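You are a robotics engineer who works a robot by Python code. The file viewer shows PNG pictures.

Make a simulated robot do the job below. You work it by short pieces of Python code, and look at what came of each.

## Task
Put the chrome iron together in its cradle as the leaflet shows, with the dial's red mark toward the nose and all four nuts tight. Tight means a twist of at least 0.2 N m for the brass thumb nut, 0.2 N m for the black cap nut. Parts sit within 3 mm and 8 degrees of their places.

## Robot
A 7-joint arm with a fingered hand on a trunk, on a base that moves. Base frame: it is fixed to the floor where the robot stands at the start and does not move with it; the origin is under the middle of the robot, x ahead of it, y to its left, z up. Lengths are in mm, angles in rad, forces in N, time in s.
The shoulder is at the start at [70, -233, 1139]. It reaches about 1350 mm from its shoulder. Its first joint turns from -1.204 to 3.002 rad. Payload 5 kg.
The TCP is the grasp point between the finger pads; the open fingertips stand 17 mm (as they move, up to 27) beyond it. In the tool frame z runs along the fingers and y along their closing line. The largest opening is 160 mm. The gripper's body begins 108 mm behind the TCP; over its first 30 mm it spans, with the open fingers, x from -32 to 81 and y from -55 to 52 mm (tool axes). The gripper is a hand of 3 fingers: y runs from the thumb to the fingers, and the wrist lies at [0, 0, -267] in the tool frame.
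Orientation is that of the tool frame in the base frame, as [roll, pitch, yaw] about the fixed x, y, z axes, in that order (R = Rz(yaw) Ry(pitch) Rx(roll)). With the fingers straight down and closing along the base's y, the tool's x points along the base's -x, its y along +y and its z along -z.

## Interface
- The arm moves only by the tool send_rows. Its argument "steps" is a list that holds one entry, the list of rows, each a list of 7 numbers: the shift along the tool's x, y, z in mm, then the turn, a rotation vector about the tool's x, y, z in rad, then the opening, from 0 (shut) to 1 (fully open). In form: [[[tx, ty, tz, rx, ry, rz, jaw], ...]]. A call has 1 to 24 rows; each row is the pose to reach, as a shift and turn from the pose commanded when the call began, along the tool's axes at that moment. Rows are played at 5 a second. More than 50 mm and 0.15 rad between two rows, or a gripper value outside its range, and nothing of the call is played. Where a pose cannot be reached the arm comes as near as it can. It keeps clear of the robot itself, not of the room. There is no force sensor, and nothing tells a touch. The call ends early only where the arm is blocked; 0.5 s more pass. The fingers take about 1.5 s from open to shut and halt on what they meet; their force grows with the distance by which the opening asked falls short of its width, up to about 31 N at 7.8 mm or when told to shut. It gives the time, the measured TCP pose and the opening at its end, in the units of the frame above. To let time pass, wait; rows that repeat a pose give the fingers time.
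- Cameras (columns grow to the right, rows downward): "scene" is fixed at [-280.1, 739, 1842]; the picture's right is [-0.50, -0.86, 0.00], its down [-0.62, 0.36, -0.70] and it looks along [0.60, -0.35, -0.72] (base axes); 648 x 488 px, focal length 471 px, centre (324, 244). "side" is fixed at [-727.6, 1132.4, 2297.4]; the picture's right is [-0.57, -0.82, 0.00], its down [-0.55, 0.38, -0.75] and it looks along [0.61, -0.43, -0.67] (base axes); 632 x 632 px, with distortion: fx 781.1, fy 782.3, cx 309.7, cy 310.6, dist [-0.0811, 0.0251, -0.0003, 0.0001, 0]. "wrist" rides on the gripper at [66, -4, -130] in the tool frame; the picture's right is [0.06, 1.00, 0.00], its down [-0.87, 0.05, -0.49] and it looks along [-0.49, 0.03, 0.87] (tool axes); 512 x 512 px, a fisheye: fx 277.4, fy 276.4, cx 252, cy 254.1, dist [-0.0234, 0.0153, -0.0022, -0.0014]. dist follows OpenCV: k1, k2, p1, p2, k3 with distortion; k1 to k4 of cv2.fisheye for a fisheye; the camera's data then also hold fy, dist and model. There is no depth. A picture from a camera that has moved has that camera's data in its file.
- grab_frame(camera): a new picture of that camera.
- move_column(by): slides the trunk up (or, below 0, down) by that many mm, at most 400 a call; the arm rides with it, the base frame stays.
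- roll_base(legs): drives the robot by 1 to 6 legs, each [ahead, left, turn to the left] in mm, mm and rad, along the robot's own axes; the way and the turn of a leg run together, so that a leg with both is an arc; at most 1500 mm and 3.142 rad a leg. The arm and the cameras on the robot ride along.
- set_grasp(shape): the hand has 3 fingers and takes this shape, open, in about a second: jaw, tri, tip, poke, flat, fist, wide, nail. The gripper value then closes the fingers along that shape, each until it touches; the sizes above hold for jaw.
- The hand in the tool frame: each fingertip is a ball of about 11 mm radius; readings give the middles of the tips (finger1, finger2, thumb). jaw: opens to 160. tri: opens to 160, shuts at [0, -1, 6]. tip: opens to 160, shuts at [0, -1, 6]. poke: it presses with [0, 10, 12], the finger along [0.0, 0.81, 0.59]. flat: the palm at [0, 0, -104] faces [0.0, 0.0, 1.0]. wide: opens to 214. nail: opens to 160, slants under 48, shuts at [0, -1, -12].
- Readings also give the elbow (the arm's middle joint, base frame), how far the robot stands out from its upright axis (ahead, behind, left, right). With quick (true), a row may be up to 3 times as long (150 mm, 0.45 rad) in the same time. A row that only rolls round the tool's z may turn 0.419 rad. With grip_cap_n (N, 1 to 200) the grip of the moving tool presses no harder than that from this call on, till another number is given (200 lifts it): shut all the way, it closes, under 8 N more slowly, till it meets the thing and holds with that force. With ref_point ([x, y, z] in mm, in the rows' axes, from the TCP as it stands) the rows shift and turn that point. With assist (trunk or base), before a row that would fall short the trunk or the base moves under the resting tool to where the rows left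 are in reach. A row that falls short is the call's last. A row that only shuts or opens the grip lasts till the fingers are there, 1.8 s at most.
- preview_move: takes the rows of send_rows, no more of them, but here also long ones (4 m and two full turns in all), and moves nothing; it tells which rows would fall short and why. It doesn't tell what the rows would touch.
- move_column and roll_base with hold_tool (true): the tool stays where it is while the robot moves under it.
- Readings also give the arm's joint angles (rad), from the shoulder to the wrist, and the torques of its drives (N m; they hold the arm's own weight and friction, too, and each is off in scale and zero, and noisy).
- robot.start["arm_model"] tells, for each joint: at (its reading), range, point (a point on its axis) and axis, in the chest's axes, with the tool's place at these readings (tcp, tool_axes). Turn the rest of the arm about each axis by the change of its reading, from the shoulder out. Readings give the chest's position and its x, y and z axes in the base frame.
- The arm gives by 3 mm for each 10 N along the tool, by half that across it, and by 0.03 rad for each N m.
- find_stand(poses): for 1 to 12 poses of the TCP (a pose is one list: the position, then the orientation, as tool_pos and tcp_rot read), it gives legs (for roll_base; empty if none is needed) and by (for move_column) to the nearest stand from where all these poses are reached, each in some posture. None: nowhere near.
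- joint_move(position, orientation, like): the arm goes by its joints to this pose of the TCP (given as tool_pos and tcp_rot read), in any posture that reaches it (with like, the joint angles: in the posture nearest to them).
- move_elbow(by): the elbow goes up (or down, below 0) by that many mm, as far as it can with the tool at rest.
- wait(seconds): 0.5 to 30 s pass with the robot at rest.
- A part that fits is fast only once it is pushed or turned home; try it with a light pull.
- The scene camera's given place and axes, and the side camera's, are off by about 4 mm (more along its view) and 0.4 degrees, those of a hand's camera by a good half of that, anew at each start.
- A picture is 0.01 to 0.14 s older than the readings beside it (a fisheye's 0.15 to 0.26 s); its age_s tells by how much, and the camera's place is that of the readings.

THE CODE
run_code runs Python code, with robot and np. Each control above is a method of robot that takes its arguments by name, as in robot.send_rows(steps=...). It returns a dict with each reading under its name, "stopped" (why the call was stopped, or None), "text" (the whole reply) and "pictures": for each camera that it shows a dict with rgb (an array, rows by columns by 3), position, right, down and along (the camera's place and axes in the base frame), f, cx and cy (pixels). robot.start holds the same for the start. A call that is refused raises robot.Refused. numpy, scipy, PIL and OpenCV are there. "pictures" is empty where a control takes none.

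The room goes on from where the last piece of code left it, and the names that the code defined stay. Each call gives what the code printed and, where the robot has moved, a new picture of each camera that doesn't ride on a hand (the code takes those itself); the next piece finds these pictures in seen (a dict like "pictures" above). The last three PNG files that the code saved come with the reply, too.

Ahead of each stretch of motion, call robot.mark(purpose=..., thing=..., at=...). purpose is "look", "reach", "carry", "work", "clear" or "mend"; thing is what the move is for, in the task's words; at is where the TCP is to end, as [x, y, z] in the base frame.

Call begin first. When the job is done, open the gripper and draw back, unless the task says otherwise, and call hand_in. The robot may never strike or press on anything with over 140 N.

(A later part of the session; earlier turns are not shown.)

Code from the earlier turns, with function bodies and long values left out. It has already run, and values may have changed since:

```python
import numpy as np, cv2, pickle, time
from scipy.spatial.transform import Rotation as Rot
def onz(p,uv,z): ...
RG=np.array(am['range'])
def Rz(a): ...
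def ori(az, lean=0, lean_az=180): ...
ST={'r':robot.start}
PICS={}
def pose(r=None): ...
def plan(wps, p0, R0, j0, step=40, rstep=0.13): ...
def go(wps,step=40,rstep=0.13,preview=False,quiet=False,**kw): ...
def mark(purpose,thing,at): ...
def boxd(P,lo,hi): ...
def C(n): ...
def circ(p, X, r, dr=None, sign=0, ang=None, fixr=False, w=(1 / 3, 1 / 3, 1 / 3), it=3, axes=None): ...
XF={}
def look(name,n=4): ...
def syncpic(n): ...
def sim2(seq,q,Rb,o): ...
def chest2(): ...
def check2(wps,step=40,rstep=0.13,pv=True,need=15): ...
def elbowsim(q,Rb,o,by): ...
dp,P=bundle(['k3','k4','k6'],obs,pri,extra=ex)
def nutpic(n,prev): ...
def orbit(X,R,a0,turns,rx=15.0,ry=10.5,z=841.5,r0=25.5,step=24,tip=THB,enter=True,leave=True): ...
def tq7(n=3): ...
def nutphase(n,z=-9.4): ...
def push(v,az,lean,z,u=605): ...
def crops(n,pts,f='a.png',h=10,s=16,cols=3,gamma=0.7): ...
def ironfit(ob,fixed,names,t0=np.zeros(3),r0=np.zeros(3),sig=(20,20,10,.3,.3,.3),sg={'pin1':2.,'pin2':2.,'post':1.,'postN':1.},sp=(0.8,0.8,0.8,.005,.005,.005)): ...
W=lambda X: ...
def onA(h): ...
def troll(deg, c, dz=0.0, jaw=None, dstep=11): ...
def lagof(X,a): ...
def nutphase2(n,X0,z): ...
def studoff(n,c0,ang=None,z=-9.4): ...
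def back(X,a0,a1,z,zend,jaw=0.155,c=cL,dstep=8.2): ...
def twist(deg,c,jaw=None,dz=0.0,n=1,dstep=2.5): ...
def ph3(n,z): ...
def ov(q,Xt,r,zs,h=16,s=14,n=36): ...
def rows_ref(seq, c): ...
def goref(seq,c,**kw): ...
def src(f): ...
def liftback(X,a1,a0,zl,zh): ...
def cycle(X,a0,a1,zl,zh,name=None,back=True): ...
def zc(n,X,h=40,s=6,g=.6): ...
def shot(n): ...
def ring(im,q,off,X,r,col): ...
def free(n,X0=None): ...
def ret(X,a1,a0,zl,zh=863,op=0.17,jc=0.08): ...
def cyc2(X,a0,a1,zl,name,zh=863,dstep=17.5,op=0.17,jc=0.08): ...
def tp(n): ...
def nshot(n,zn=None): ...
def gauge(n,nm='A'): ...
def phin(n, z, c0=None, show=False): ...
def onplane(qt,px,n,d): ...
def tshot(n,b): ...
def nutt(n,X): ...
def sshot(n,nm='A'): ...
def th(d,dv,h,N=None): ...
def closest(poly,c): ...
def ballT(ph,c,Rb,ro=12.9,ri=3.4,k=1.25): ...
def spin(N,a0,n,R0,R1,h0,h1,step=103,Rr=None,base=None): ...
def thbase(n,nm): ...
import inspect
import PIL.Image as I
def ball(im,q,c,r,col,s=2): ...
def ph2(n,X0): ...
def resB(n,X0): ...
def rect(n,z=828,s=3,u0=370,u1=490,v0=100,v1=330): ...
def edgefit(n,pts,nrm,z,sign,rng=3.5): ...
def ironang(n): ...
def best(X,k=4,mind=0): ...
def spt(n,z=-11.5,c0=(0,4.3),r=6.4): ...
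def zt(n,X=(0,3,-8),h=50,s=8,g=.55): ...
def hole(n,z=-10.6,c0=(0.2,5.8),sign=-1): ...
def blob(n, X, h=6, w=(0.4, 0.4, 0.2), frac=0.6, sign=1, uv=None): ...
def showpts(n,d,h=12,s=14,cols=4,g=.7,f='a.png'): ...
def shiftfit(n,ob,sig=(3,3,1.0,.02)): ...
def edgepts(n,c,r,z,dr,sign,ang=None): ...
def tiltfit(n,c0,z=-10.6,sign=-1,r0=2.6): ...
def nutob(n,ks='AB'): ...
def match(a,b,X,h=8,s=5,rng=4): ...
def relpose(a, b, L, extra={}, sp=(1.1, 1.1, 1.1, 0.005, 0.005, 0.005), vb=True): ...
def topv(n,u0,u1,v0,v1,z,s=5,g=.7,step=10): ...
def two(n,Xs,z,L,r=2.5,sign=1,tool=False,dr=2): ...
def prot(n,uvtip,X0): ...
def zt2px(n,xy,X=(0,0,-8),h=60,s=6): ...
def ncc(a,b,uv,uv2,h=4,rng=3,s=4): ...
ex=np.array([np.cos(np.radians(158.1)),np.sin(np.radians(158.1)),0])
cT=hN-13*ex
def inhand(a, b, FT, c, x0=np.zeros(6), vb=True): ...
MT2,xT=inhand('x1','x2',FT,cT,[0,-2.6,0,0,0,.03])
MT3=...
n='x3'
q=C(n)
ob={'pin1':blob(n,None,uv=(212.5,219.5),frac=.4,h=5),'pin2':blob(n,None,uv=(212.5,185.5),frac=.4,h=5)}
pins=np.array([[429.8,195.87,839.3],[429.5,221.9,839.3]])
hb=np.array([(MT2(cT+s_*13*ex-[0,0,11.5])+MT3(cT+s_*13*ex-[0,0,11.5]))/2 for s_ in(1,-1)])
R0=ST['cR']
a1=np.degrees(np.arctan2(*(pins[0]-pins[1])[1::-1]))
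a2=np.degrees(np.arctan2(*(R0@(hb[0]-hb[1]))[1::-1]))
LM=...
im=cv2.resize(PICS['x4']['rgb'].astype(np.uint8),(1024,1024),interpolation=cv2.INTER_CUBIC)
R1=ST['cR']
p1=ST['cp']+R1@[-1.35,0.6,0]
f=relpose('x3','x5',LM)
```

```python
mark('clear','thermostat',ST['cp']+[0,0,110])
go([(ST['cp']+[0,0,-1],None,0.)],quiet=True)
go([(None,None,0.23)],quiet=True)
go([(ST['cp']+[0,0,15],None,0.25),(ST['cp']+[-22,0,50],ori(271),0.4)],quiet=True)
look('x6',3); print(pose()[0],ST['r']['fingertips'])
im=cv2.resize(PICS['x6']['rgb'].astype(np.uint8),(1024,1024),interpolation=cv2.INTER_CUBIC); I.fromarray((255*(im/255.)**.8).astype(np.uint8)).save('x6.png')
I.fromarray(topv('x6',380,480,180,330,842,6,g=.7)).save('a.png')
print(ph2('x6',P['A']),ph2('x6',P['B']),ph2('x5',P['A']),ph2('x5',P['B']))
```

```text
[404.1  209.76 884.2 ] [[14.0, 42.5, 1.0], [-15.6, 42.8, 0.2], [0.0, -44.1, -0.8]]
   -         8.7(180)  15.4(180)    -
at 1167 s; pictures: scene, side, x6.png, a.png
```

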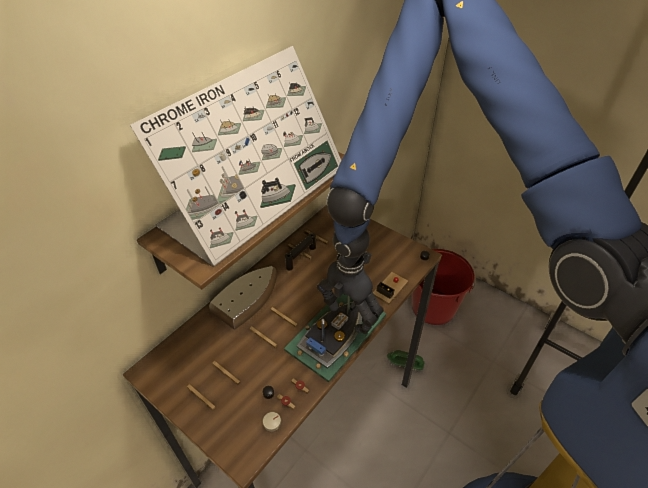

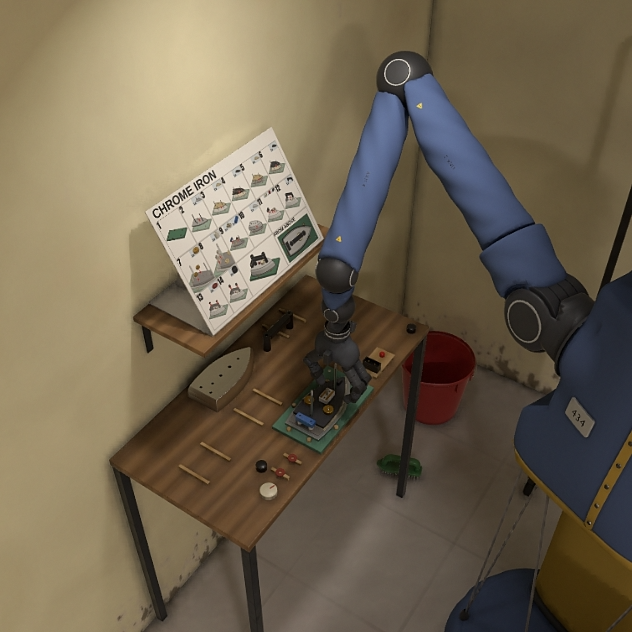

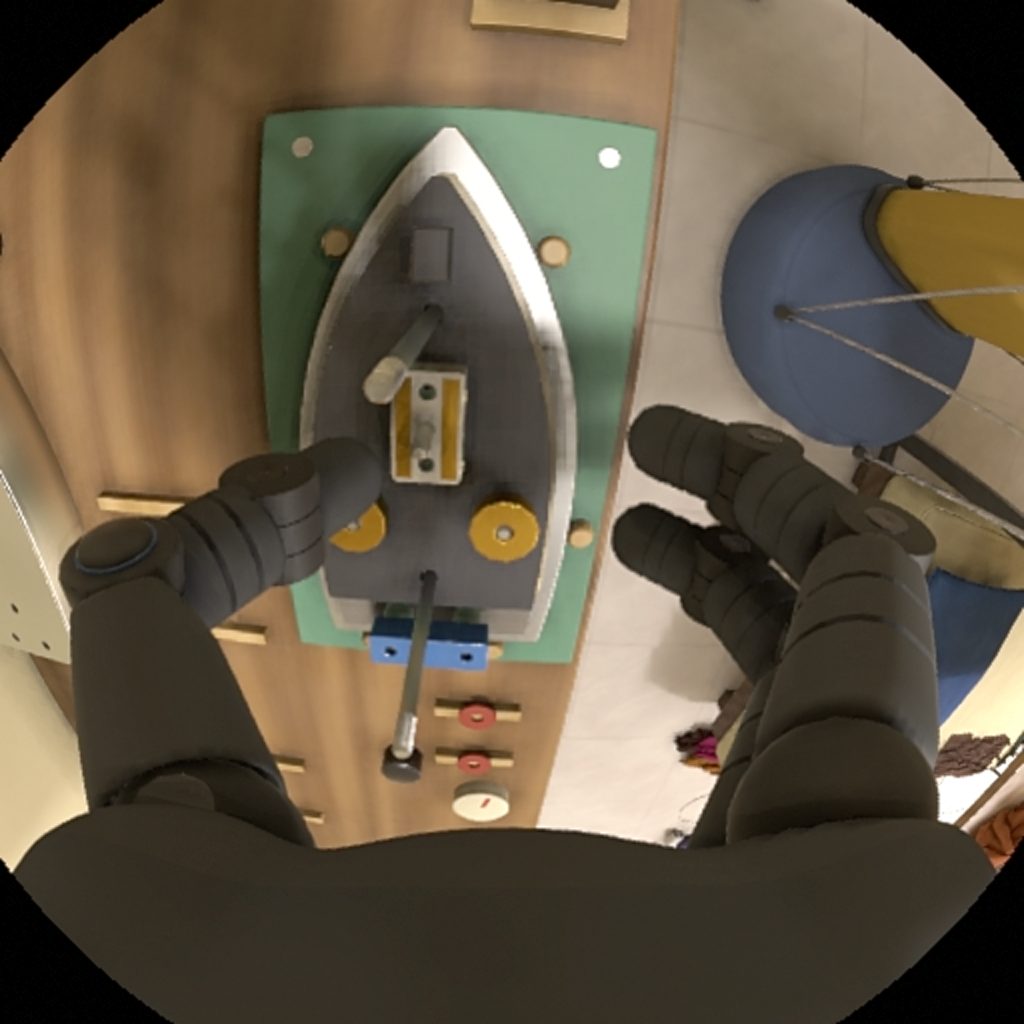

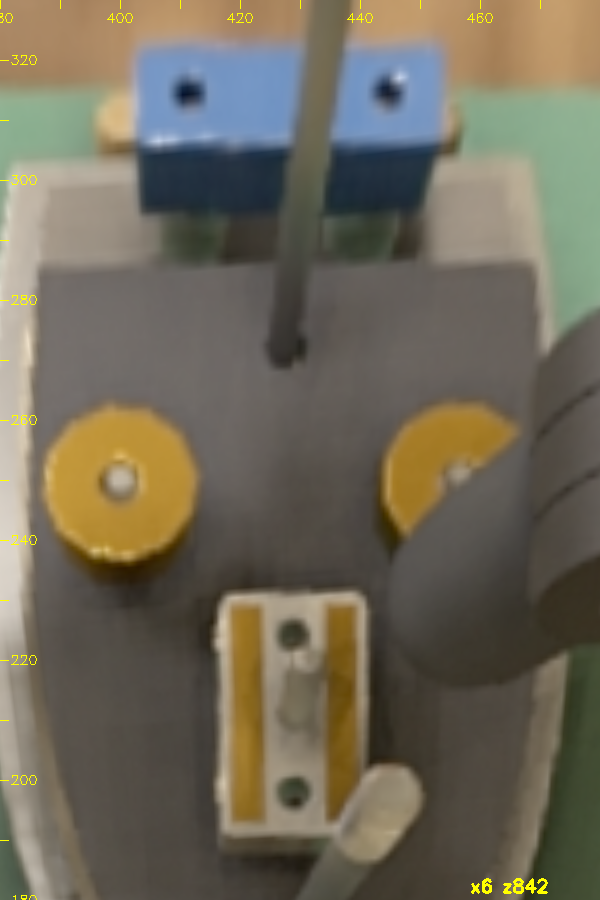

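```python
f=relpose('x3','x6',LM); p,R=tp('x6'); pw=[p+R@f(X) for X in pins]; print(pw)
q=C('x6')
for X in pw:
    H=circ(q,np.r_[X[:2],842],2.6,dr=3,sign=1,it=6)[0]; c=q['position']; k=(H-c)[:2]/(c[2]-842); print(H,'top z',842+((H-X)[:2]@k)/(k@k))
two('x6',[pw[0],pw[1]],842,26,dr=3)
print([(round(d),n,u.tolist()) for d,n,u in best((692,290,835),10)])
ns=[n for d,n,u in best((692,290,835),10)]
```

```text
dp [ 0.53 -0.49 -1.96] [-0.08 -0.02  0.05] res [[-0.0, 0.1], [-0.1, 0.1], [-0.2, -0.1], [0.2, 0.1], [0.1, -0.3], [-0.1, -0.1], [0.2, 0.1], [0.5, 0.2], [-0.3, -0.2], [0.0, 0.1], [0.1, -0.0], [-0.1, 0.1], [-0.3, -0.3]] [0.98, 0.96, 0.99, 0.97, 0.98, 0.98, 0.98, 0.95, 0.98, 0.94, 0.97, 1.0, 0.97]
[array([429.24, 196.4 , 841.24]), array([428.96, 222.43, 841.27])]
[428.84 198.01 842.  ] top z 845.987814055552
[428.8 224.2 842. ] top z 845.4300011108759
x6 holes [[428.84, 198.01, 842.0], [428.8, 224.2, 842.0]] r [np.float64(2.78), np.float64(2.73)] d 26.19 scaled [[428.69, 197.6, 843.26], [428.64, 223.6, 843.26]] ang 90.11
[(241, 'm0', [225.0, 339.0]), (332, 'h12', [59.0, 240.0]), (359, 'n3', [136.0, 393.0]), (366, 'n10', [297.0, 356.0]), (366, 'm12', [301.0, 364.0]), (376, 'h17', [30.0, 233.0]), (400, 'm13', [292.0, 390.0]), (403, 'n11', [292.0, 384.0]), (449, 'k24', [289.0, 375.0]), (476, 'L7', [383.0, 348.0])]
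at 1167 s; pictures: none, as the robot has not moved
```

```python
ims=[]
for n in ['m0','m11','m12','m13','n0','n1','n2','n3','n4','n5','n6','n10','p0','p1','p2','p3','p4','e0','e1','e2']:
    im=cv2.resize(PICS[n]['rgb'].astype(np.uint8),(300,300),interpolation=cv2.INTER_AREA); p,R=tp(n); cv2.putText(im,'%s %d,%d,%d l%d'%(n,*p,np.degrees(np.arccos(-R[2,2]))),(5,20),0,0.55,(255,255,0),2); ims.append(im)
I.fromarray(np.vstack([np.hstack(ims[i:i+5]) for i in range(0,20,5)])).save('sheet.png')
I.fromarray(np.hstack([zc('m0',np.array([692,280,820.]),h=130,s=4,g=.8)[0]])).save('a.png')
print(C('m0')['position'])
```

```text
[476.93 320.02 940.3 ]
at 1167 s; pictures: sheet.png, a.png
```

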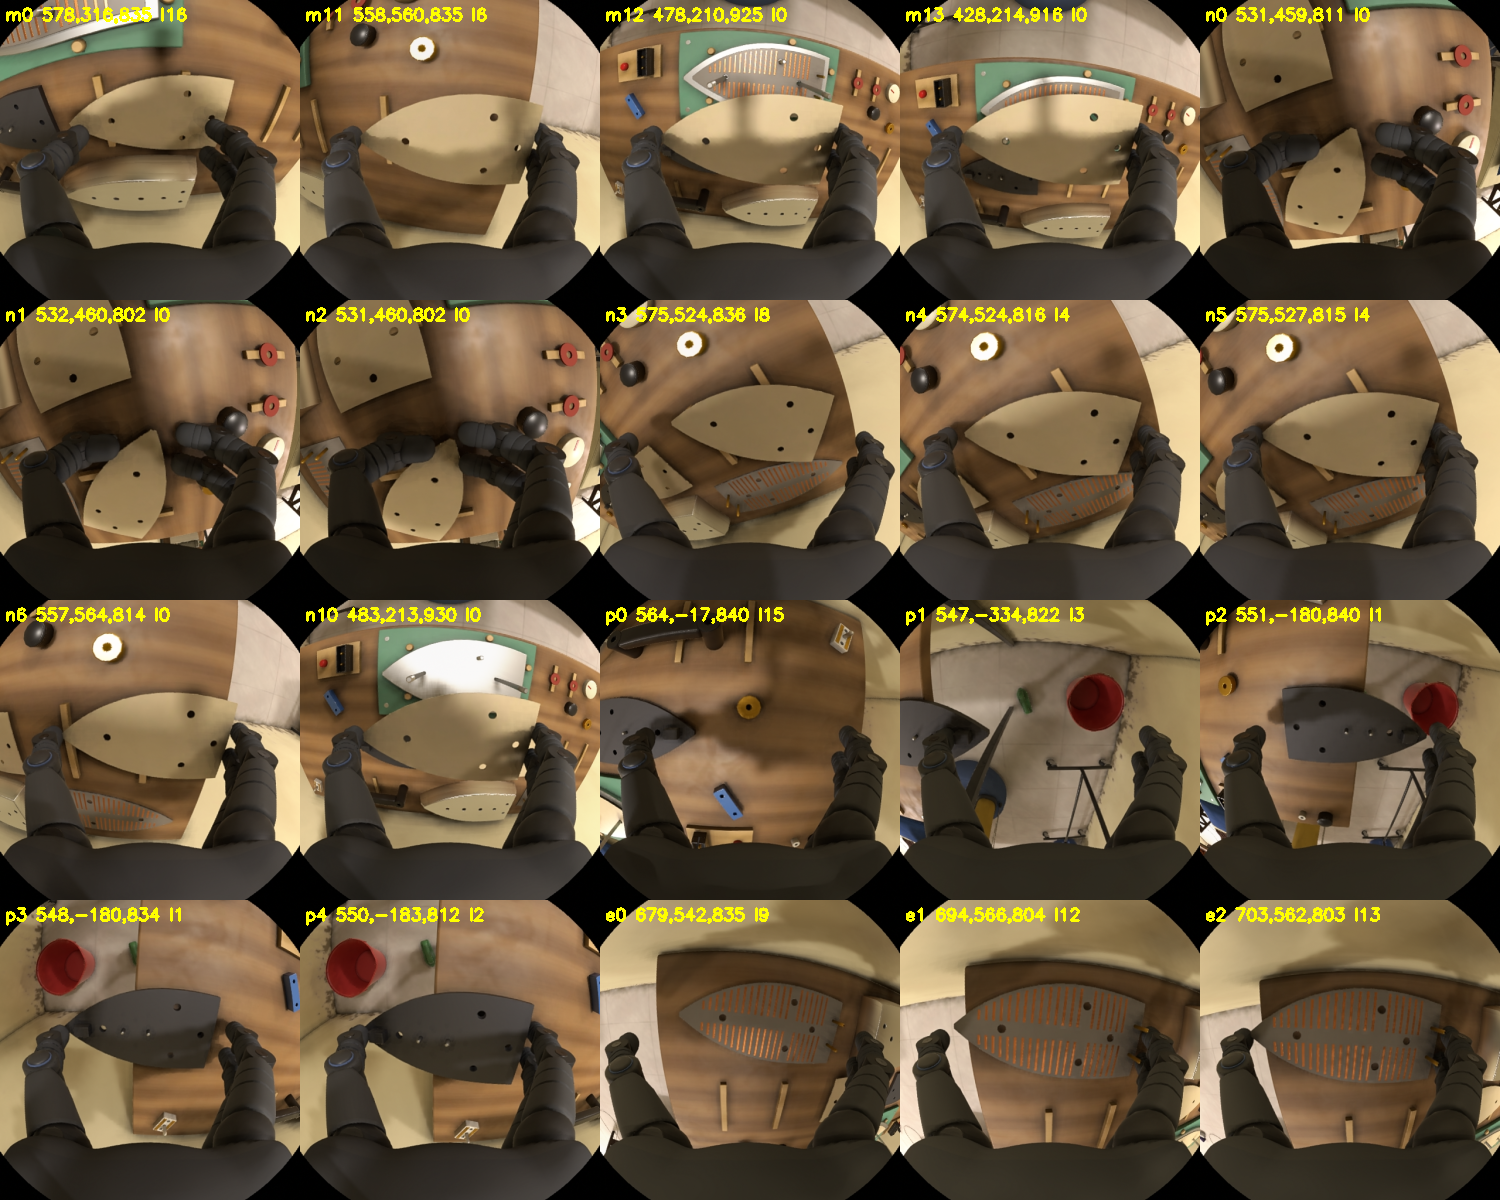

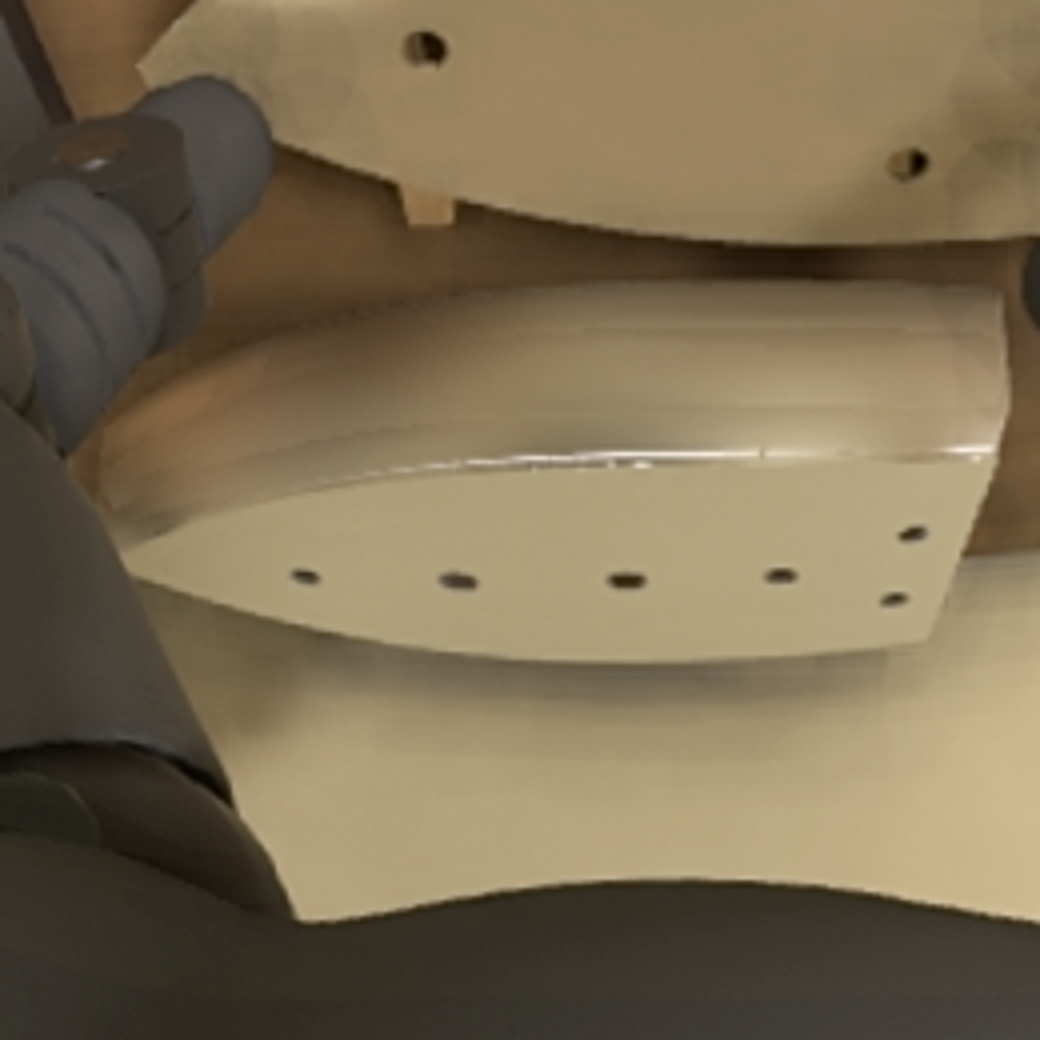

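```python
I.fromarray(np.hstack([topv(n,600,790,140,420,z,2.6,g=.8,step=10) for n,z in [('m0',835.4),('n10',835.4),('L7',835.4)]])).save('a.png')
I.fromarray(np.hstack([topv(n,600,790,140,420,z,2.6,g=.8,step=10) for n,z in [('m0',799.5),('n10',799.5),('L7',799.5)]])).save('b.png')
print(C('n10')['position'],C('L7')['position'])
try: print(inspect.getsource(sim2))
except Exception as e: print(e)
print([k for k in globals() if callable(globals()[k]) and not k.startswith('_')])
```

```text
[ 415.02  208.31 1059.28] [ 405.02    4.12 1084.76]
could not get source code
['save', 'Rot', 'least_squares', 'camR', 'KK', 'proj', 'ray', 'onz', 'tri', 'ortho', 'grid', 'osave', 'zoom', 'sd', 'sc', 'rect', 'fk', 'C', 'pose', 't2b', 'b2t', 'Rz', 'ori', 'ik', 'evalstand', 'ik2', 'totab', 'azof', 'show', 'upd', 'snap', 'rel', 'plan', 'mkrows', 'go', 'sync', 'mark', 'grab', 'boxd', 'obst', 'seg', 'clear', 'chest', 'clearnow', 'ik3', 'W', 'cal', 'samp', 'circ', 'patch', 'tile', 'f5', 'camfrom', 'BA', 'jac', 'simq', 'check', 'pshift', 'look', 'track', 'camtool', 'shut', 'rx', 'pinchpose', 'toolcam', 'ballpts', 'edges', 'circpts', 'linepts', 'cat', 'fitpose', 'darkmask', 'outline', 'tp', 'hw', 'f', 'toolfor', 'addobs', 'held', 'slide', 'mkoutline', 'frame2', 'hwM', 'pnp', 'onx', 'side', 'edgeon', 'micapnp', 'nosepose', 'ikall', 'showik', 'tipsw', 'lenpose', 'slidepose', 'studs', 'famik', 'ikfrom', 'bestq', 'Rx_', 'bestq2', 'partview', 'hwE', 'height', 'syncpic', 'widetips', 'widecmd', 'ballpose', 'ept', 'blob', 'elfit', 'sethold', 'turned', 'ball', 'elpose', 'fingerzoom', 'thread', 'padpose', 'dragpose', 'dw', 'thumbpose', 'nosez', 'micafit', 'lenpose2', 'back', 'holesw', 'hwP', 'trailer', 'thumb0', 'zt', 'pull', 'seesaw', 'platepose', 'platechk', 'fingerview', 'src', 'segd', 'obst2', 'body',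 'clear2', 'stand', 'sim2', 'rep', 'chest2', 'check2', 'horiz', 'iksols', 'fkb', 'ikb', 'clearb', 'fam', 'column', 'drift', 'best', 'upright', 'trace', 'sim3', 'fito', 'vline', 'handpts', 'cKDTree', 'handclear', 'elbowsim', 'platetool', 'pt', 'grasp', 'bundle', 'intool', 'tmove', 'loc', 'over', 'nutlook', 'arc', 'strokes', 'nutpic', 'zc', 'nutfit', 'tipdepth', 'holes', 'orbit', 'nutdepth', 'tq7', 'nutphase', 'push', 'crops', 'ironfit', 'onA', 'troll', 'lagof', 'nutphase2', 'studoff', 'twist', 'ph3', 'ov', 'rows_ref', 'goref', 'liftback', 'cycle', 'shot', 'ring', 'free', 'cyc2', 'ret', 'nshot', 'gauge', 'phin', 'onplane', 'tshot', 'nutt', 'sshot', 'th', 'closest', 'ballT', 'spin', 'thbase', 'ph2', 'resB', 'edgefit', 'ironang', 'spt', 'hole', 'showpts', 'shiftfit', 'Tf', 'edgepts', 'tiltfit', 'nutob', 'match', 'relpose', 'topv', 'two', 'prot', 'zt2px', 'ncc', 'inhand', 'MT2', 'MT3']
at 1167 s; pictures: a.png, b.png
```

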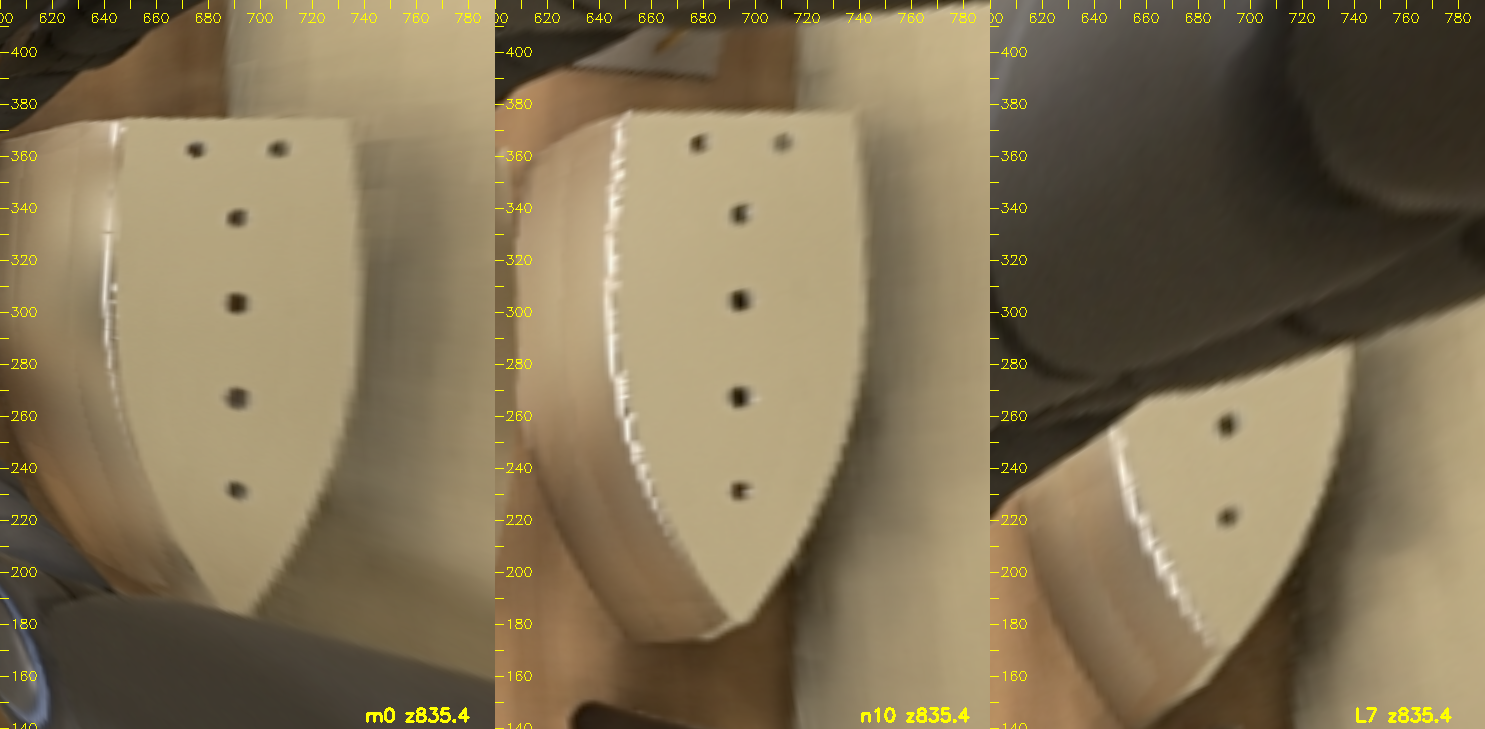

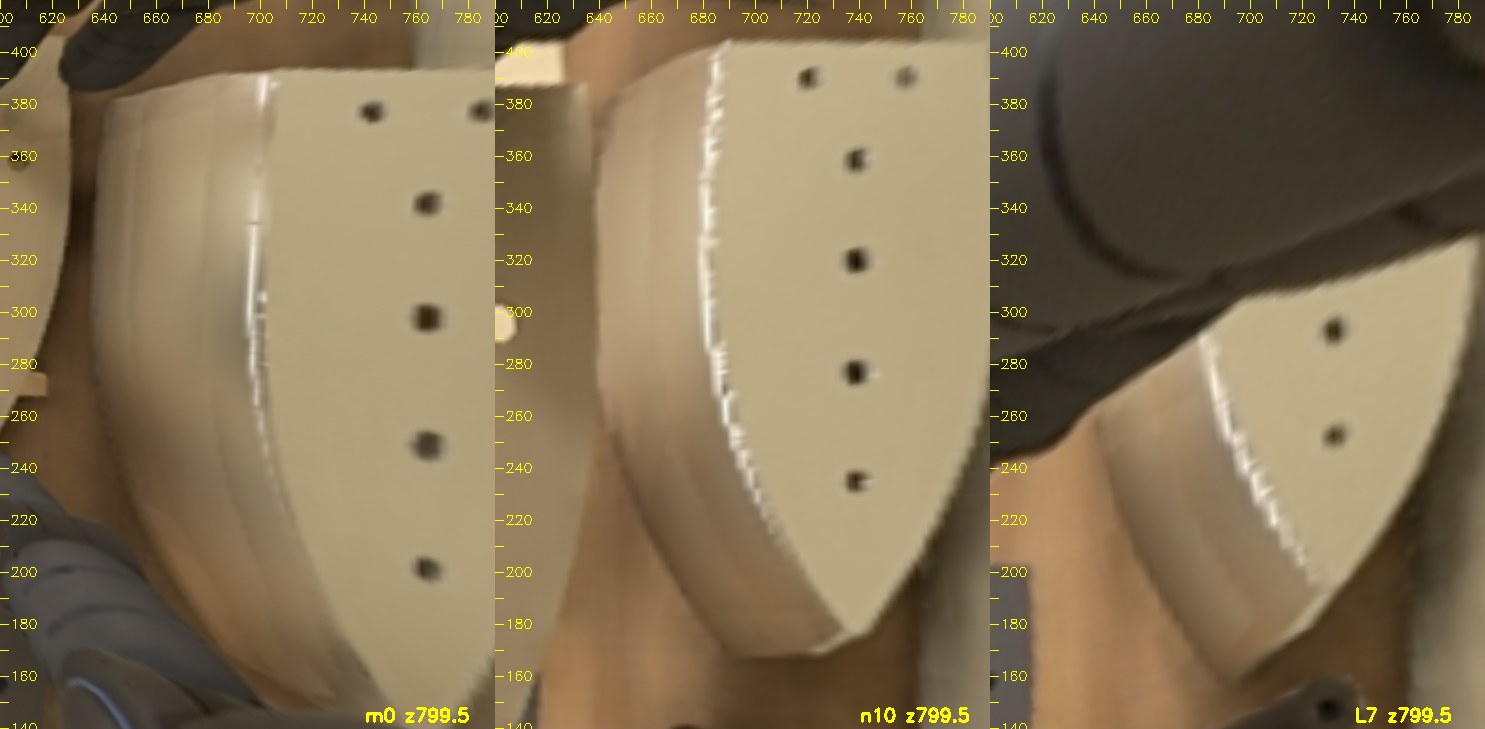

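```python
I.fromarray(np.hstack([topv(n,420,780,-60,420,z,2,g=.8,step=20) for n,z in [('w8',805),('x0',800)]])).save('a.png')
print([(round(d),n,u.tolist()) for d,n,u in best((677,100,830),10)])
I.fromarray(np.hstack([topv(n,620,740,-30,190,z,3,g=.7,step=10) for n,z in [('p0',848),('p0',799.5),('h1',848),('h1',799.5)]])).save('b.png')
```

```text
[(282, 'k24', [234.0, 329.0]), (307, 'A3', [461.0, 366.0]), (309, 'A4', [460.0, 367.0]), (312, 'A6', [457.0, 359.0]), (312, 'A5', [457.0, 359.0]), (317, 'm0', [46.0, 317.0]), (320, 'A2', [448.0, 345.0]), (344, 'h9', [369.0, 213.0]), (346, 'h8', [367.0, 214.0]), (347, 'h10', [367.0, 220.0])]
at 1167 s; pictures: a.png, b.png
```

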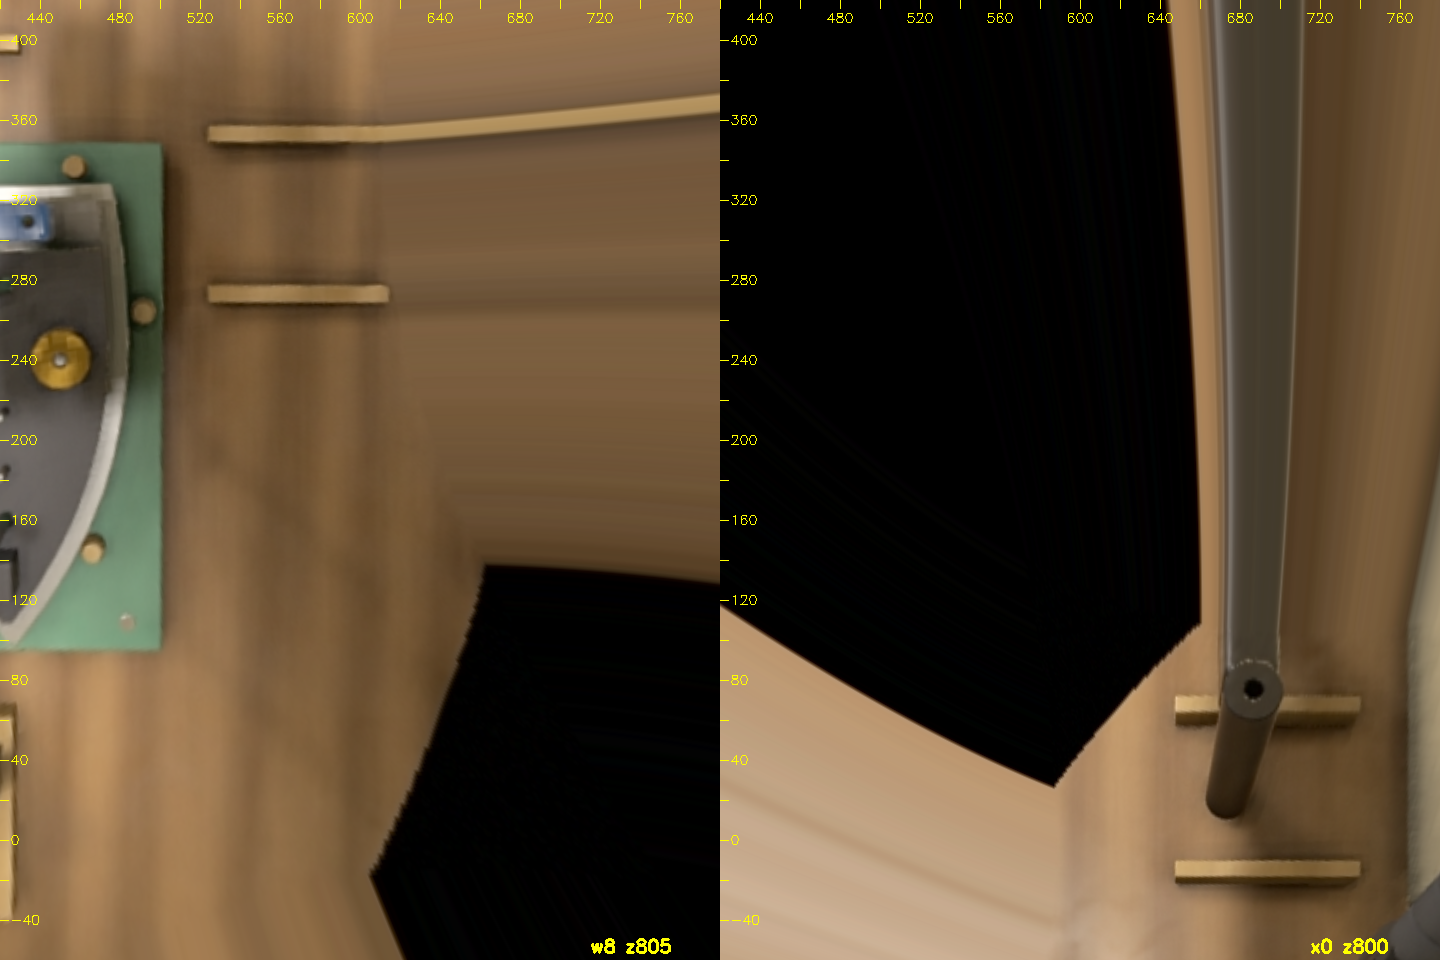

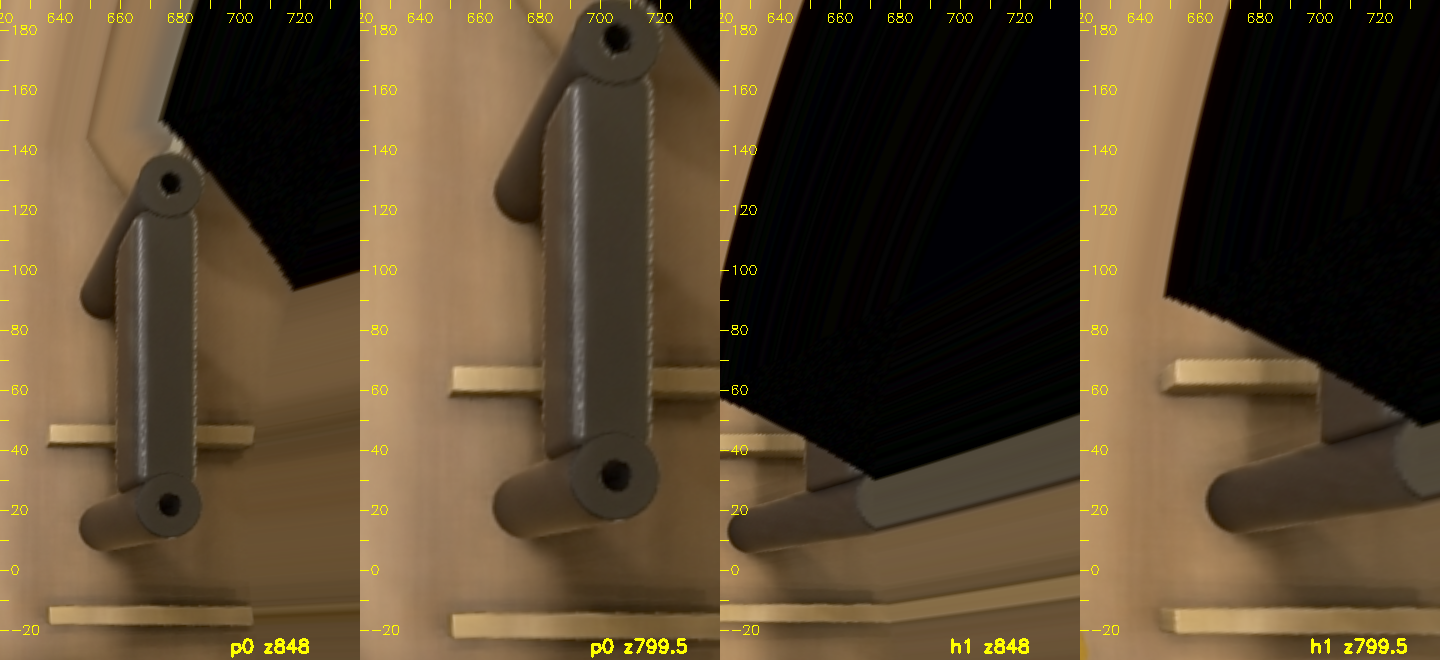

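```python
sB=np.array([0,30,61,101,121,141,161,181,201,214.]); hB=np.array([51,54,55.5,55,52,46.5,37.5,25.5,12,4.])
ss=np.linspace(0,214,44); hh=np.interp(ss,sB,hB)
COUT=np.vstack([np.c_[ss-90,hh],np.c_[ss-90,-hh][::-1],np.c_[np.full(15,-90.),np.linspace(-51,51,15)]])   # x to the nose, y to its left
def cworld(s,X=COUT): 
    c,n=np.cos(s[2]),np.sin(s[2]); return s[:2]+np.array(X)@np.array([[c,n],[-n,c]])
from matplotlib.path import Path as MP
```

```text
Traceback (most recent call last):
  File "code475", line 6, in <module>
    from matplotlib.path import Path as MP
ModuleNotFoundError: No module named 'matplotlib'
at 1167 s; pictures: none, as the robot has not moved
```

```python
def cgaps(s):
    X=cworld(s); poly=X[:88].astype(np.float32); sd_=lambda p:-cv2.pointPolygonTest(poly,(float(p[0]),float(p[1])),True)
    return dict(stick=min(sd_(p) for p in [(614,269),(614,277),(590,269),(560,269),(524,269),(614,349),(614,357)]),handle=min(sd_((675,v)) for v in (127,21))-10.5,cradle=min(sd_((500,v)) for v in np.arange(97,300,5)),wall=768-X[:,0].max(),spare=sd_((648,67)))
def cpush(s,rb,path,c=68,step=1.):
    s=np.array(s,float); out=[]; pc=cworld(s,[rb])[0]
    for Q in path:
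        Q=np.array(Q,float); n=max(1,int(np.linalg.norm(Q-pc)/step)); d=(Q-pc)/n
        for i in range(n):
            r=cworld(s,[rb])[0]-s[:2]; k=np.array([-r[1],r[0]]); v=np.linalg.solve(np.eye(2)+np.outer(k,k)/c**2,d); om=k@v/c**2
            s=s+np.r_[v,om]; pc=pc+d; out.append((s.copy(),pc.copy(),(np.degrees(np.arctan2(v[1],v[0])-s[2])+180)%360-180))
    return out
def cshow(o,k=10):
    for s,pc,fa in o[::k]+[o[-1]]: print('pc',pc.round(0),'com',s[:2].round(0),'hd %.0f'%(np.degrees(s[2])%360),'force dir %.0f'%fa,{a:round(b) for a,b in cgaps(s).items()})
s0=np.array([692.5,291,np.radians(270)]); print(cgaps(s0))
rb1=[88,19]; pc=cworld(s0,[rb1])[0]; print(pc)
o1=cpush(s0,rb1,[pc+62*np.array([np.cos(np.radians(190)),np.sin(np.radians(190))])]); cshow(o1)
```

```text
{'stick': 23.828226339350653, 'handle': 31.71670285562339, 'cradle': 137.27676831528854, 'wall': np.float64(20.046220930232494), 'spare': 107.88999026786497}
[711.5 203. ]
pc [710. 203.] com [692. 291.] hd 270 force dir -83 {'stick': 23, 'handle': 31, 'cradle': 137, 'wall': 20, 'spare': 107}
pc [700. 201.] com [688. 290.] hd 265 force dir -72 {'stick': 19, 'handle': 29, 'cradle': 133, 'wall': 21, 'spare': 104}
pc [690. 199.] com [685. 289.] hd 261 force dir -61 {'stick': 15, 'handle': 29, 'cradle': 129, 'wall': 19, 'spare': 101}
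pc [680. 198.] com [681. 288.] hd 257 force dir -51 {'stick': 10, 'handle': 32, 'cradle': 124, 'wall': 17, 'spare': 99}
pc [670. 196.] com [678. 286.] hd 253 force dir -43 {'stick': 5, 'handle': 38, 'cradle': 118, 'wall': 16, 'spare': 99}
pc [660. 194.] com [674. 283.] hd 249 force dir -35 {'stick': 0, 'handle': 45, 'cradle': 112, 'wall': 15, 'spare': 100}
pc [650. 192.] com [670. 280.] hd 245 force dir -29 {'stick': -5, 'handle': 51, 'cradle': 106, 'wall': 14, 'spare': 102}
pc [650. 192.] com [670. 280.] hd 245 force dir -29 {'stick': -5, 'handle': 51, 'cradle': 106, 'wall': 14, 'spare': 102}
at 1167 s; pictures: none, as the robot has not moved
```

```python
from scipy.optimize import minimize, differential_evolution
OBP=np.array([(614,269),(614,277),(590,269),(560,269),(524,269),(614,349),(675,127),(675,21),(648,67),(648,-14)]+[(500,v) for v in (97,110,125,140,160,190)],float); OBR=np.array([0,0,0,0,0,0,10.5,10.5,0,0]+[0]*6)
SA=COUT[:88]; SB_=np.roll(SA,-1,0); SD=SB_-SA; SL=(SD**2).sum(1)+1e-9
def gapv(S_):
    S_=np.atleast_2d(S_); c,n=np.cos(S_[:,2])[:,None],np.sin(S_[:,2])[:,None]; d=OBP[None]-S_[:,None,:2]; x=d[...,0]*c+d[...,1]*n; y=-d[...,0]*n+d[...,1]*c
    Pp=np.stack([x,y],-1)[:,:,None,:]; t=np.clip(((Pp-SA)*SD).sum(-1)/SL,0,1); dist=np.linalg.norm(Pp-SA-t[...,None]*SD,axis=-1).min(-1)
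    ins=(x>-90)&(x<124)&(abs(y)<np.interp(x+90,sB,hB)); g=np.where(ins,-dist,dist)-OBR
    wall=768-(S_[:,0:1]+SA[None,:,0]*c-SA[None,:,1]*n).max(1); return np.c_[g,wall]
def fpush(s,rb,path,c=68,step=4.):
    x,y,th_=s; out=[]; import math
    px=x+rb[0]*math.cos(th_)-rb[1]*math.sin(th_); py=y+rb[0]*math.sin(th_)+rb[1]*math.cos(th_)
    for Q in path:
        n=max(1,int(math.hypot(Q[0]-px,Q[1]-py)/step)); dx,dy=(Q[0]-px)/n,(Q[1]-py)/n
        for i in range(n):
            for half in (0,1):
                t2=th_+(om*.5 if half else 0); rx_=rb[0]*math.cos(t2)-rb[1]*math.sin(t2); ry=rb[0]*math.sin(t2)+rb[1]*math.cos(t2); kx,ky=-ry,rx_
                om=(kx*dx+ky*dy)/(c*c+kx*kx+ky*ky)
            vx,vy=dx-om*kx,dy-om*ky; x+=vx; y+=vy; th_+=om; px+=dx; py+=dy
            out.append((x,y,th_,px,py,(math.degrees(math.atan2(vy,vx)-th_)+180)%360-180))
    return np.array(out)
def gripgap(s,lean=18):
    L=np.radians(lean); pts=[]
    for x,sg in((15,1),(-15,1),(0,-1)):
        for y,z in((77,6),(80,-16),(82,-54)): pts.append([5-x*np.cos(L)-z*np.sin(L),sg*y,824+x*np.sin(L)-z*np.cos(L)])
    pts=np.array(pts); X=np.c_[cworld(s,pts[:,:2]),pts[:,2]]
    g=[boxd(X,[664.5,10,799],[686,138,850]).min()-12,boxd(X-[0,0,8],[356,97,799],[500,349,810]).min()-12,boxd(X-[0,0,8],[524,269,799],[614,277,806]).min()-12,boxd(X-[0,0,8],[648,60,799],[740,67,806]).min()-12]
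    wv=np.r_[cworld(s,[[5+267*np.sin(L),0]])[0],824+267*np.cos(L)]; g.append(boxd(wv[None],[562,-34,1125],[770,481,1141])[0]-58); return np.array(g)
def scen(x):
    pc=cworld(s0,[rb1])[0]; a=np.radians(x[1]); o1=fpush(s0,rb1,[pc+x[0]*np.array([np.cos(a),np.sin(a)])]); rb=[-90,x[2]]; p=cworld(o1[-1,:3],[rb])[0]; path=[]
    for k in range(4): a=np.radians(x[4+k]); p=p+x[3]/4*np.array([np.cos(a),np.sin(a)]); path.append(p)
    return o1,fpush(o1[-1,:3],rb,path,step=8),path
def cost(x):
    o1,o2,_=scen(x); g=min(gapv(o1[::3,:3]).min(),gapv(o2[:,:3]).min(),gripgap(o2[-1,:3]).min())
    return -g+.5*max(0,abs(o2[:,5]).max()-28)+.01*x[3]
res=differential_evolution(cost,[(10,55),(175,205),(-30,35),(150,360),(210,300),(200,300),(190,290),(180,290)],seed=1,maxiter=45,popsize=10,tol=1e-3,polish=False)
print(res.x.round(1),res.fun); o1,o2,path=scen(res.x); print(o1[-1].round(1),np.degrees(o1[-1,2]))
for r_ in np.r_[o2[::3],o2[-1:]]: g=gapv(r_[:3])[0]; print(r_[[3,4,0,1]].round(0),'hd %.0f f %.0f'%(np.degrees(r_[2]),r_[5]),'gap %.0f'%g.min(),g.argmin())
print(gripgap(o2[-1,:3]))
```

```text
[ 36.5 190.6  10.3 210.5 279.6 262.9 218.3 241.1] -1.897880192876202
[679.5 286.2   4.5 675.6 196.3 -46. ] 255.31928223624922
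[714. 362. 678. 279.] hd 253 f 7 gap 6 0
[718. 336. 674. 257.] hd 247 f 10 gap 5 0
[720. 310. 667. 236.] hd 241 f 5 gap 7 0
[717. 284. 657. 216.] hd 235 f 8 gap 10 0
[708. 261. 644. 197.] hd 232 f -9 gap 6 6
[687. 245. 625. 179.] hd 233 f -10 gap 6 6
[669. 226. 607. 160.] hd 233 f -1 gap 8 0
[656. 203. 591. 140.] hd 230 f 0 gap 8 6
[648. 188. 580. 128.] hd 228 f 1 gap 4 10
[ 7.7   8.6  80.46  7.95  4.  ]
at 1167 s; pictures: none, as the robot has not moved
```

```python
def thR(ph,th_,tau):
    a=np.radians(ph); return Rot.from_rotvec(np.radians(tau)*np.array([np.sin(a),-np.cos(a),0])).as_matrix()@ori(ph+90,th_,ph-90)
def thP(X,ph,th_,tau,jaw,st=None):
    R=thR(ph,th_,tau); t=np.array([0,-(11.6+80*jaw*.985),5.3]); o=(np.array(X,float)-R@t,R,jaw); return o if st is None else o+(st,)
def fing(w):
    y=11+79*w[2]; return [(w[0]+w[1]@[x,y,6.3]).round(0) for x in(15,-15)]
syncpic('x6')
wA=[(np.r_[410,205,950],ori(275),.7),(np.r_[470,150,960],ori(315,12,180),.9),thP((640,200,930),265,40,12,1.),thP((715,198,885),270,52,15,1.),thP((732,198,865),270,52,15,1.)]
wB=[thP((732,198,838.5),270,52,15,1.),thP((688,191,838.5),270,52,15,1.)]
wC=[thP((690,191,866),270,52,15,1.),thP((712,300,868),262,52,18,.8),thP((716,392,866),257,52,22,.6),thP((716,392,820),257,52,22,.6)]
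wD=[thP((722,322,820),250,52,22,.6),thP((714,270,820),243,50,22,.6),thP((675,235,820),243,42,22,.6),thP((655,197,820),238,36,22,.6)]
for x in wA[2:]+wB+wC+wD: print(x[0].round(0),fing(x),(x[0]-267*x[1][:,2]).round(0))
for k,w in enumerate([wA,wA+wB,wA+wB+wC,wA+wB+wC+wD]): check2(w,rstep=.145,pv=False)
```

```text
[629. 113. 953.] [array([637.,  25., 976.]), array([614.,  23., 957.])] [ 462.  170. 1153.]
[711. 112. 912.] [array([725.,  27., 943.]), array([707.,  21., 920.])] [ 500.  154. 1070.]
[728. 112. 892.] [array([742.,  27., 923.]), array([724.,  21., 900.])] [ 517.  154. 1050.]
[728. 112. 865.] [array([742.,  27., 896.]), array([724.,  21., 873.])] [ 517.  154. 1024.]
[684. 105. 865.] [array([698.,  20., 896.]), array([680.,  14., 873.])] [ 473.  147. 1024.]
[686. 105. 893.] [array([700.,  20., 924.]), array([682.,  14., 901.])] [ 475.  147. 1051.]
[698. 231. 894.] [array([703., 162., 925.]), array([683., 157., 902.])] [ 497.  311. 1051.]
[700. 341. 891.] [array([702., 288., 920.]), array([682., 283., 898.])] [ 509.  448. 1043.]
[700. 341. 845.] [array([702., 288., 874.]), array([682., 283., 852.])] [509. 448. 997.]
[700. 273. 845.] [array([696., 220., 874.]), array([675., 218., 852.])] [523. 403. 997.]
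[686. 224. 845.] [array([676., 172., 874.]), array([655., 173., 853.])] [ 533.  374. 1004.]
[648. 189. 846.] [array([638., 136., 873.]), array([614., 139., 854.])] [ 522.  337. 1030.]
[624. 154. 846.] [array([610., 101., 871.]), array([586., 108., 855.])] [ 534.  306. 1046.]
sim q [-0.18  2.07 -0.88  2.1  -0.59 -0.91 -1.7 ] elb [ 463.   -5. 1528.] err 0.0 {'wall': 71, 'shelf': -7, 'studs': 77, 'parts': 83, 'leaflet': -6} margin 0.08 j4
   NOT CLEAR
sim q [-0.19  2.02 -0.88  2.16 -0.64 -1.02 -1.64] elb [ 472.  -10. 1503.] err 0.0 {'wall': 71, 'shelf': -10, 'studs': 69, 'parts': 58, 'leaflet': -6} margin 0.08 j4
   NOT CLEAR
sim q [-1.13  2.23  0.26  1.82 -1.39 -0.53 -0.99] elb [ 507.  267. 1412.] err 0.0 {'table': 77, 'wall': 71, 'shelf': -10, 'studs': 69, 'parts': 47, 'leaflet': -6} margin 0.02 j5
   NOT CLEAR
sim q [-0.67  1.93 -0.06  1.95 -1.44 -0.29 -0.95] elb [ 514.   64. 1423.] err 0.0 {'table': 77, 'wall': 71, 'shelf': -18, 'studs': 69, 'parts': 41, 'leaflet': -9} margin 0.02 j5
   NOT CLEAR
at 1167 s; pictures: none, as the robot has not moved
```

```python
Rb,o=chest2(); q0=np.array(ST['r']['joint angles']); print(o)
def simw(w,q,Rb,o,p0,R0,j0=.5): 
    out=sim2(plan(w,p0,R0,j0,step=20,rstep=.1),q,Rb,o); return out
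tst=simw(wA[:1],q0,Rb,o,ST['cp'],ST['cR']); print(type(tst),len(tst),tst[-1])
```

```text
[-263.4   171.48 1293.26]
<class 'list'> 4 (array([ 0.18,  2.27, -0.83,  2.43, -0.7 ,  0.08,  0.02]), {'table': np.float64(246.03080757989574), 'leg': np.float64(400.9790650906726), 'bucket': np.float64(1008.3522821930446), 'brush': np.float64(1040.6738956779777), 'rack': np.float64(589.0564940440158), 'wall': np.float64(298.1438823236229), 'shelf': np.float64(97.6296045152672), 'studs': np.float64(124.75858274576706), 'parts': np.float64(200.03080757989574), 'leaflet': np.float64(107.14990652771414), 'floor': np.float64(1045.0308075798957), 'self': np.float64(313.17149118087724)}, array([[-108.85,  175.44, 1293.77],
       [ -28.36,  139.88, 1293.75],
       [  82.11,   70.21, 1400.17],
       [ 367.92,  -73.36, 1631.8 ],
       [ 402.13,  204.13, 1310.58],
       [ 409.9 ,  205.  , 1216.76],
       [ 409.93,  205.05, 1161.75]]), np.float64(5.961788066145752e-13))
at 1167 s; pictures: none, as the robot has not moved
```

```python
def mn(out,keys=('shelf','leaflet','studs','wall','parts','table','rack','self')):
    Q=np.array([x[0] for x in out]); m=np.minimum(Q-RG[:,0],RG[:,1]-Q); d={k:int(min(x[1][k] for x in out)) for k in keys}
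    return '%s err %.0f margin %.2f j%d elb %s'%({k:v for k,v in d.items() if v<60},max(x[3] for x in out),m.min(),m.min(0).argmin()+1,out[-1][2][3].round(0))
def simseq(parts,dz=0,eb=0,at=1,dxy=(0,0),vb=True):
    q=q0.copy(); p,R=ST['cp'],ST['cR']; oo=o.copy(); res=[]
    for i,w in enumerate(parts):
        if i==at:
            sh=np.r_[dxy,dz]
            if np.abs(sh).sum(): q=simw([(p-sh,R,.5)],q,Rb,oo,p,R)[-1][0]; oo=oo+sh
            if eb: q=elbowsim(q,Rb,oo,eb)
        out=simw(w,q,Rb,oo,p,R); q=out[-1][0]; p,R=w[-1][0],w[-1][1]; res.append(out)
        if vb: print('   ',i,mn(out))
    return res
for dz in [-150,-250,-350]:
    print(dz); simseq([wA[:2],wA[2:],wB,wC,wD],dz=dz,at=1)
```

```text
-150
    0 {'shelf': 51} err 0 margin 0.08 j4 elb [ 333.  -95. 1656.]
    1 {'shelf': 0, 'leaflet': 6} err 0 margin 0.03 j2 elb [ 376.  -55. 1483.]
    2 {'shelf': 6, 'leaflet': 10, 'parts': 58} err 0 margin 0.23 j4 elb [ 386.  -52. 1473.]
    3 {'shelf': 37, 'leaflet': 43, 'parts': 47} err 0 margin 0.13 j5 elb [ 451.  261. 1412.]
    4 {'shelf': 1, 'leaflet': 8, 'parts': 41} err 0 margin 0.09 j5 elb [ 452.   75. 1430.]
-250
    0 {'shelf': 51} err 0 margin 0.08 j4 elb [ 333.  -95. 1656.]
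    1 {'shelf': 0, 'leaflet': 6} err 0 margin 0.03 j2 elb [ 319. -134. 1391.]
    2 {'shelf': 18, 'leaflet': 23, 'parts': 58} err 0 margin 0.21 j4 elb [ 319. -133. 1392.]
    3 {'shelf': 42, 'leaflet': 53, 'parts': 47} err 0 margin 0.08 j5 elb [ 421.  212. 1375.]
    4 {'shelf': 11, 'leaflet': 18, 'parts': 41} err 0 margin 0.02 j5 elb [ 408.   41. 1385.]
-350
    0 {'shelf': 51} err 0 margin 0.08 j4 elb [ 333.  -95. 1656.]
    1 {'shelf': 0, 'leaflet': 6} err 0 margin 0.02 j2 elb [ 276. -178. 1295.]
    2 {'shelf': 30, 'leaflet': 38, 'parts': 58} err 0 margin 0.17 j2 elb [ 266. -183. 1298.]
    3 {'shelf': 47, 'leaflet': 59, 'parts': 47} err 0 margin 0.05 j5 elb [ 379.  173. 1331.]
    4 {'shelf': 20, 'leaflet': 31, 'parts': 41} err 0 margin 0.02 j5 elb [ 347.   36. 1351.]
at 1167 s; pictures: none, as the robot has not moved
```

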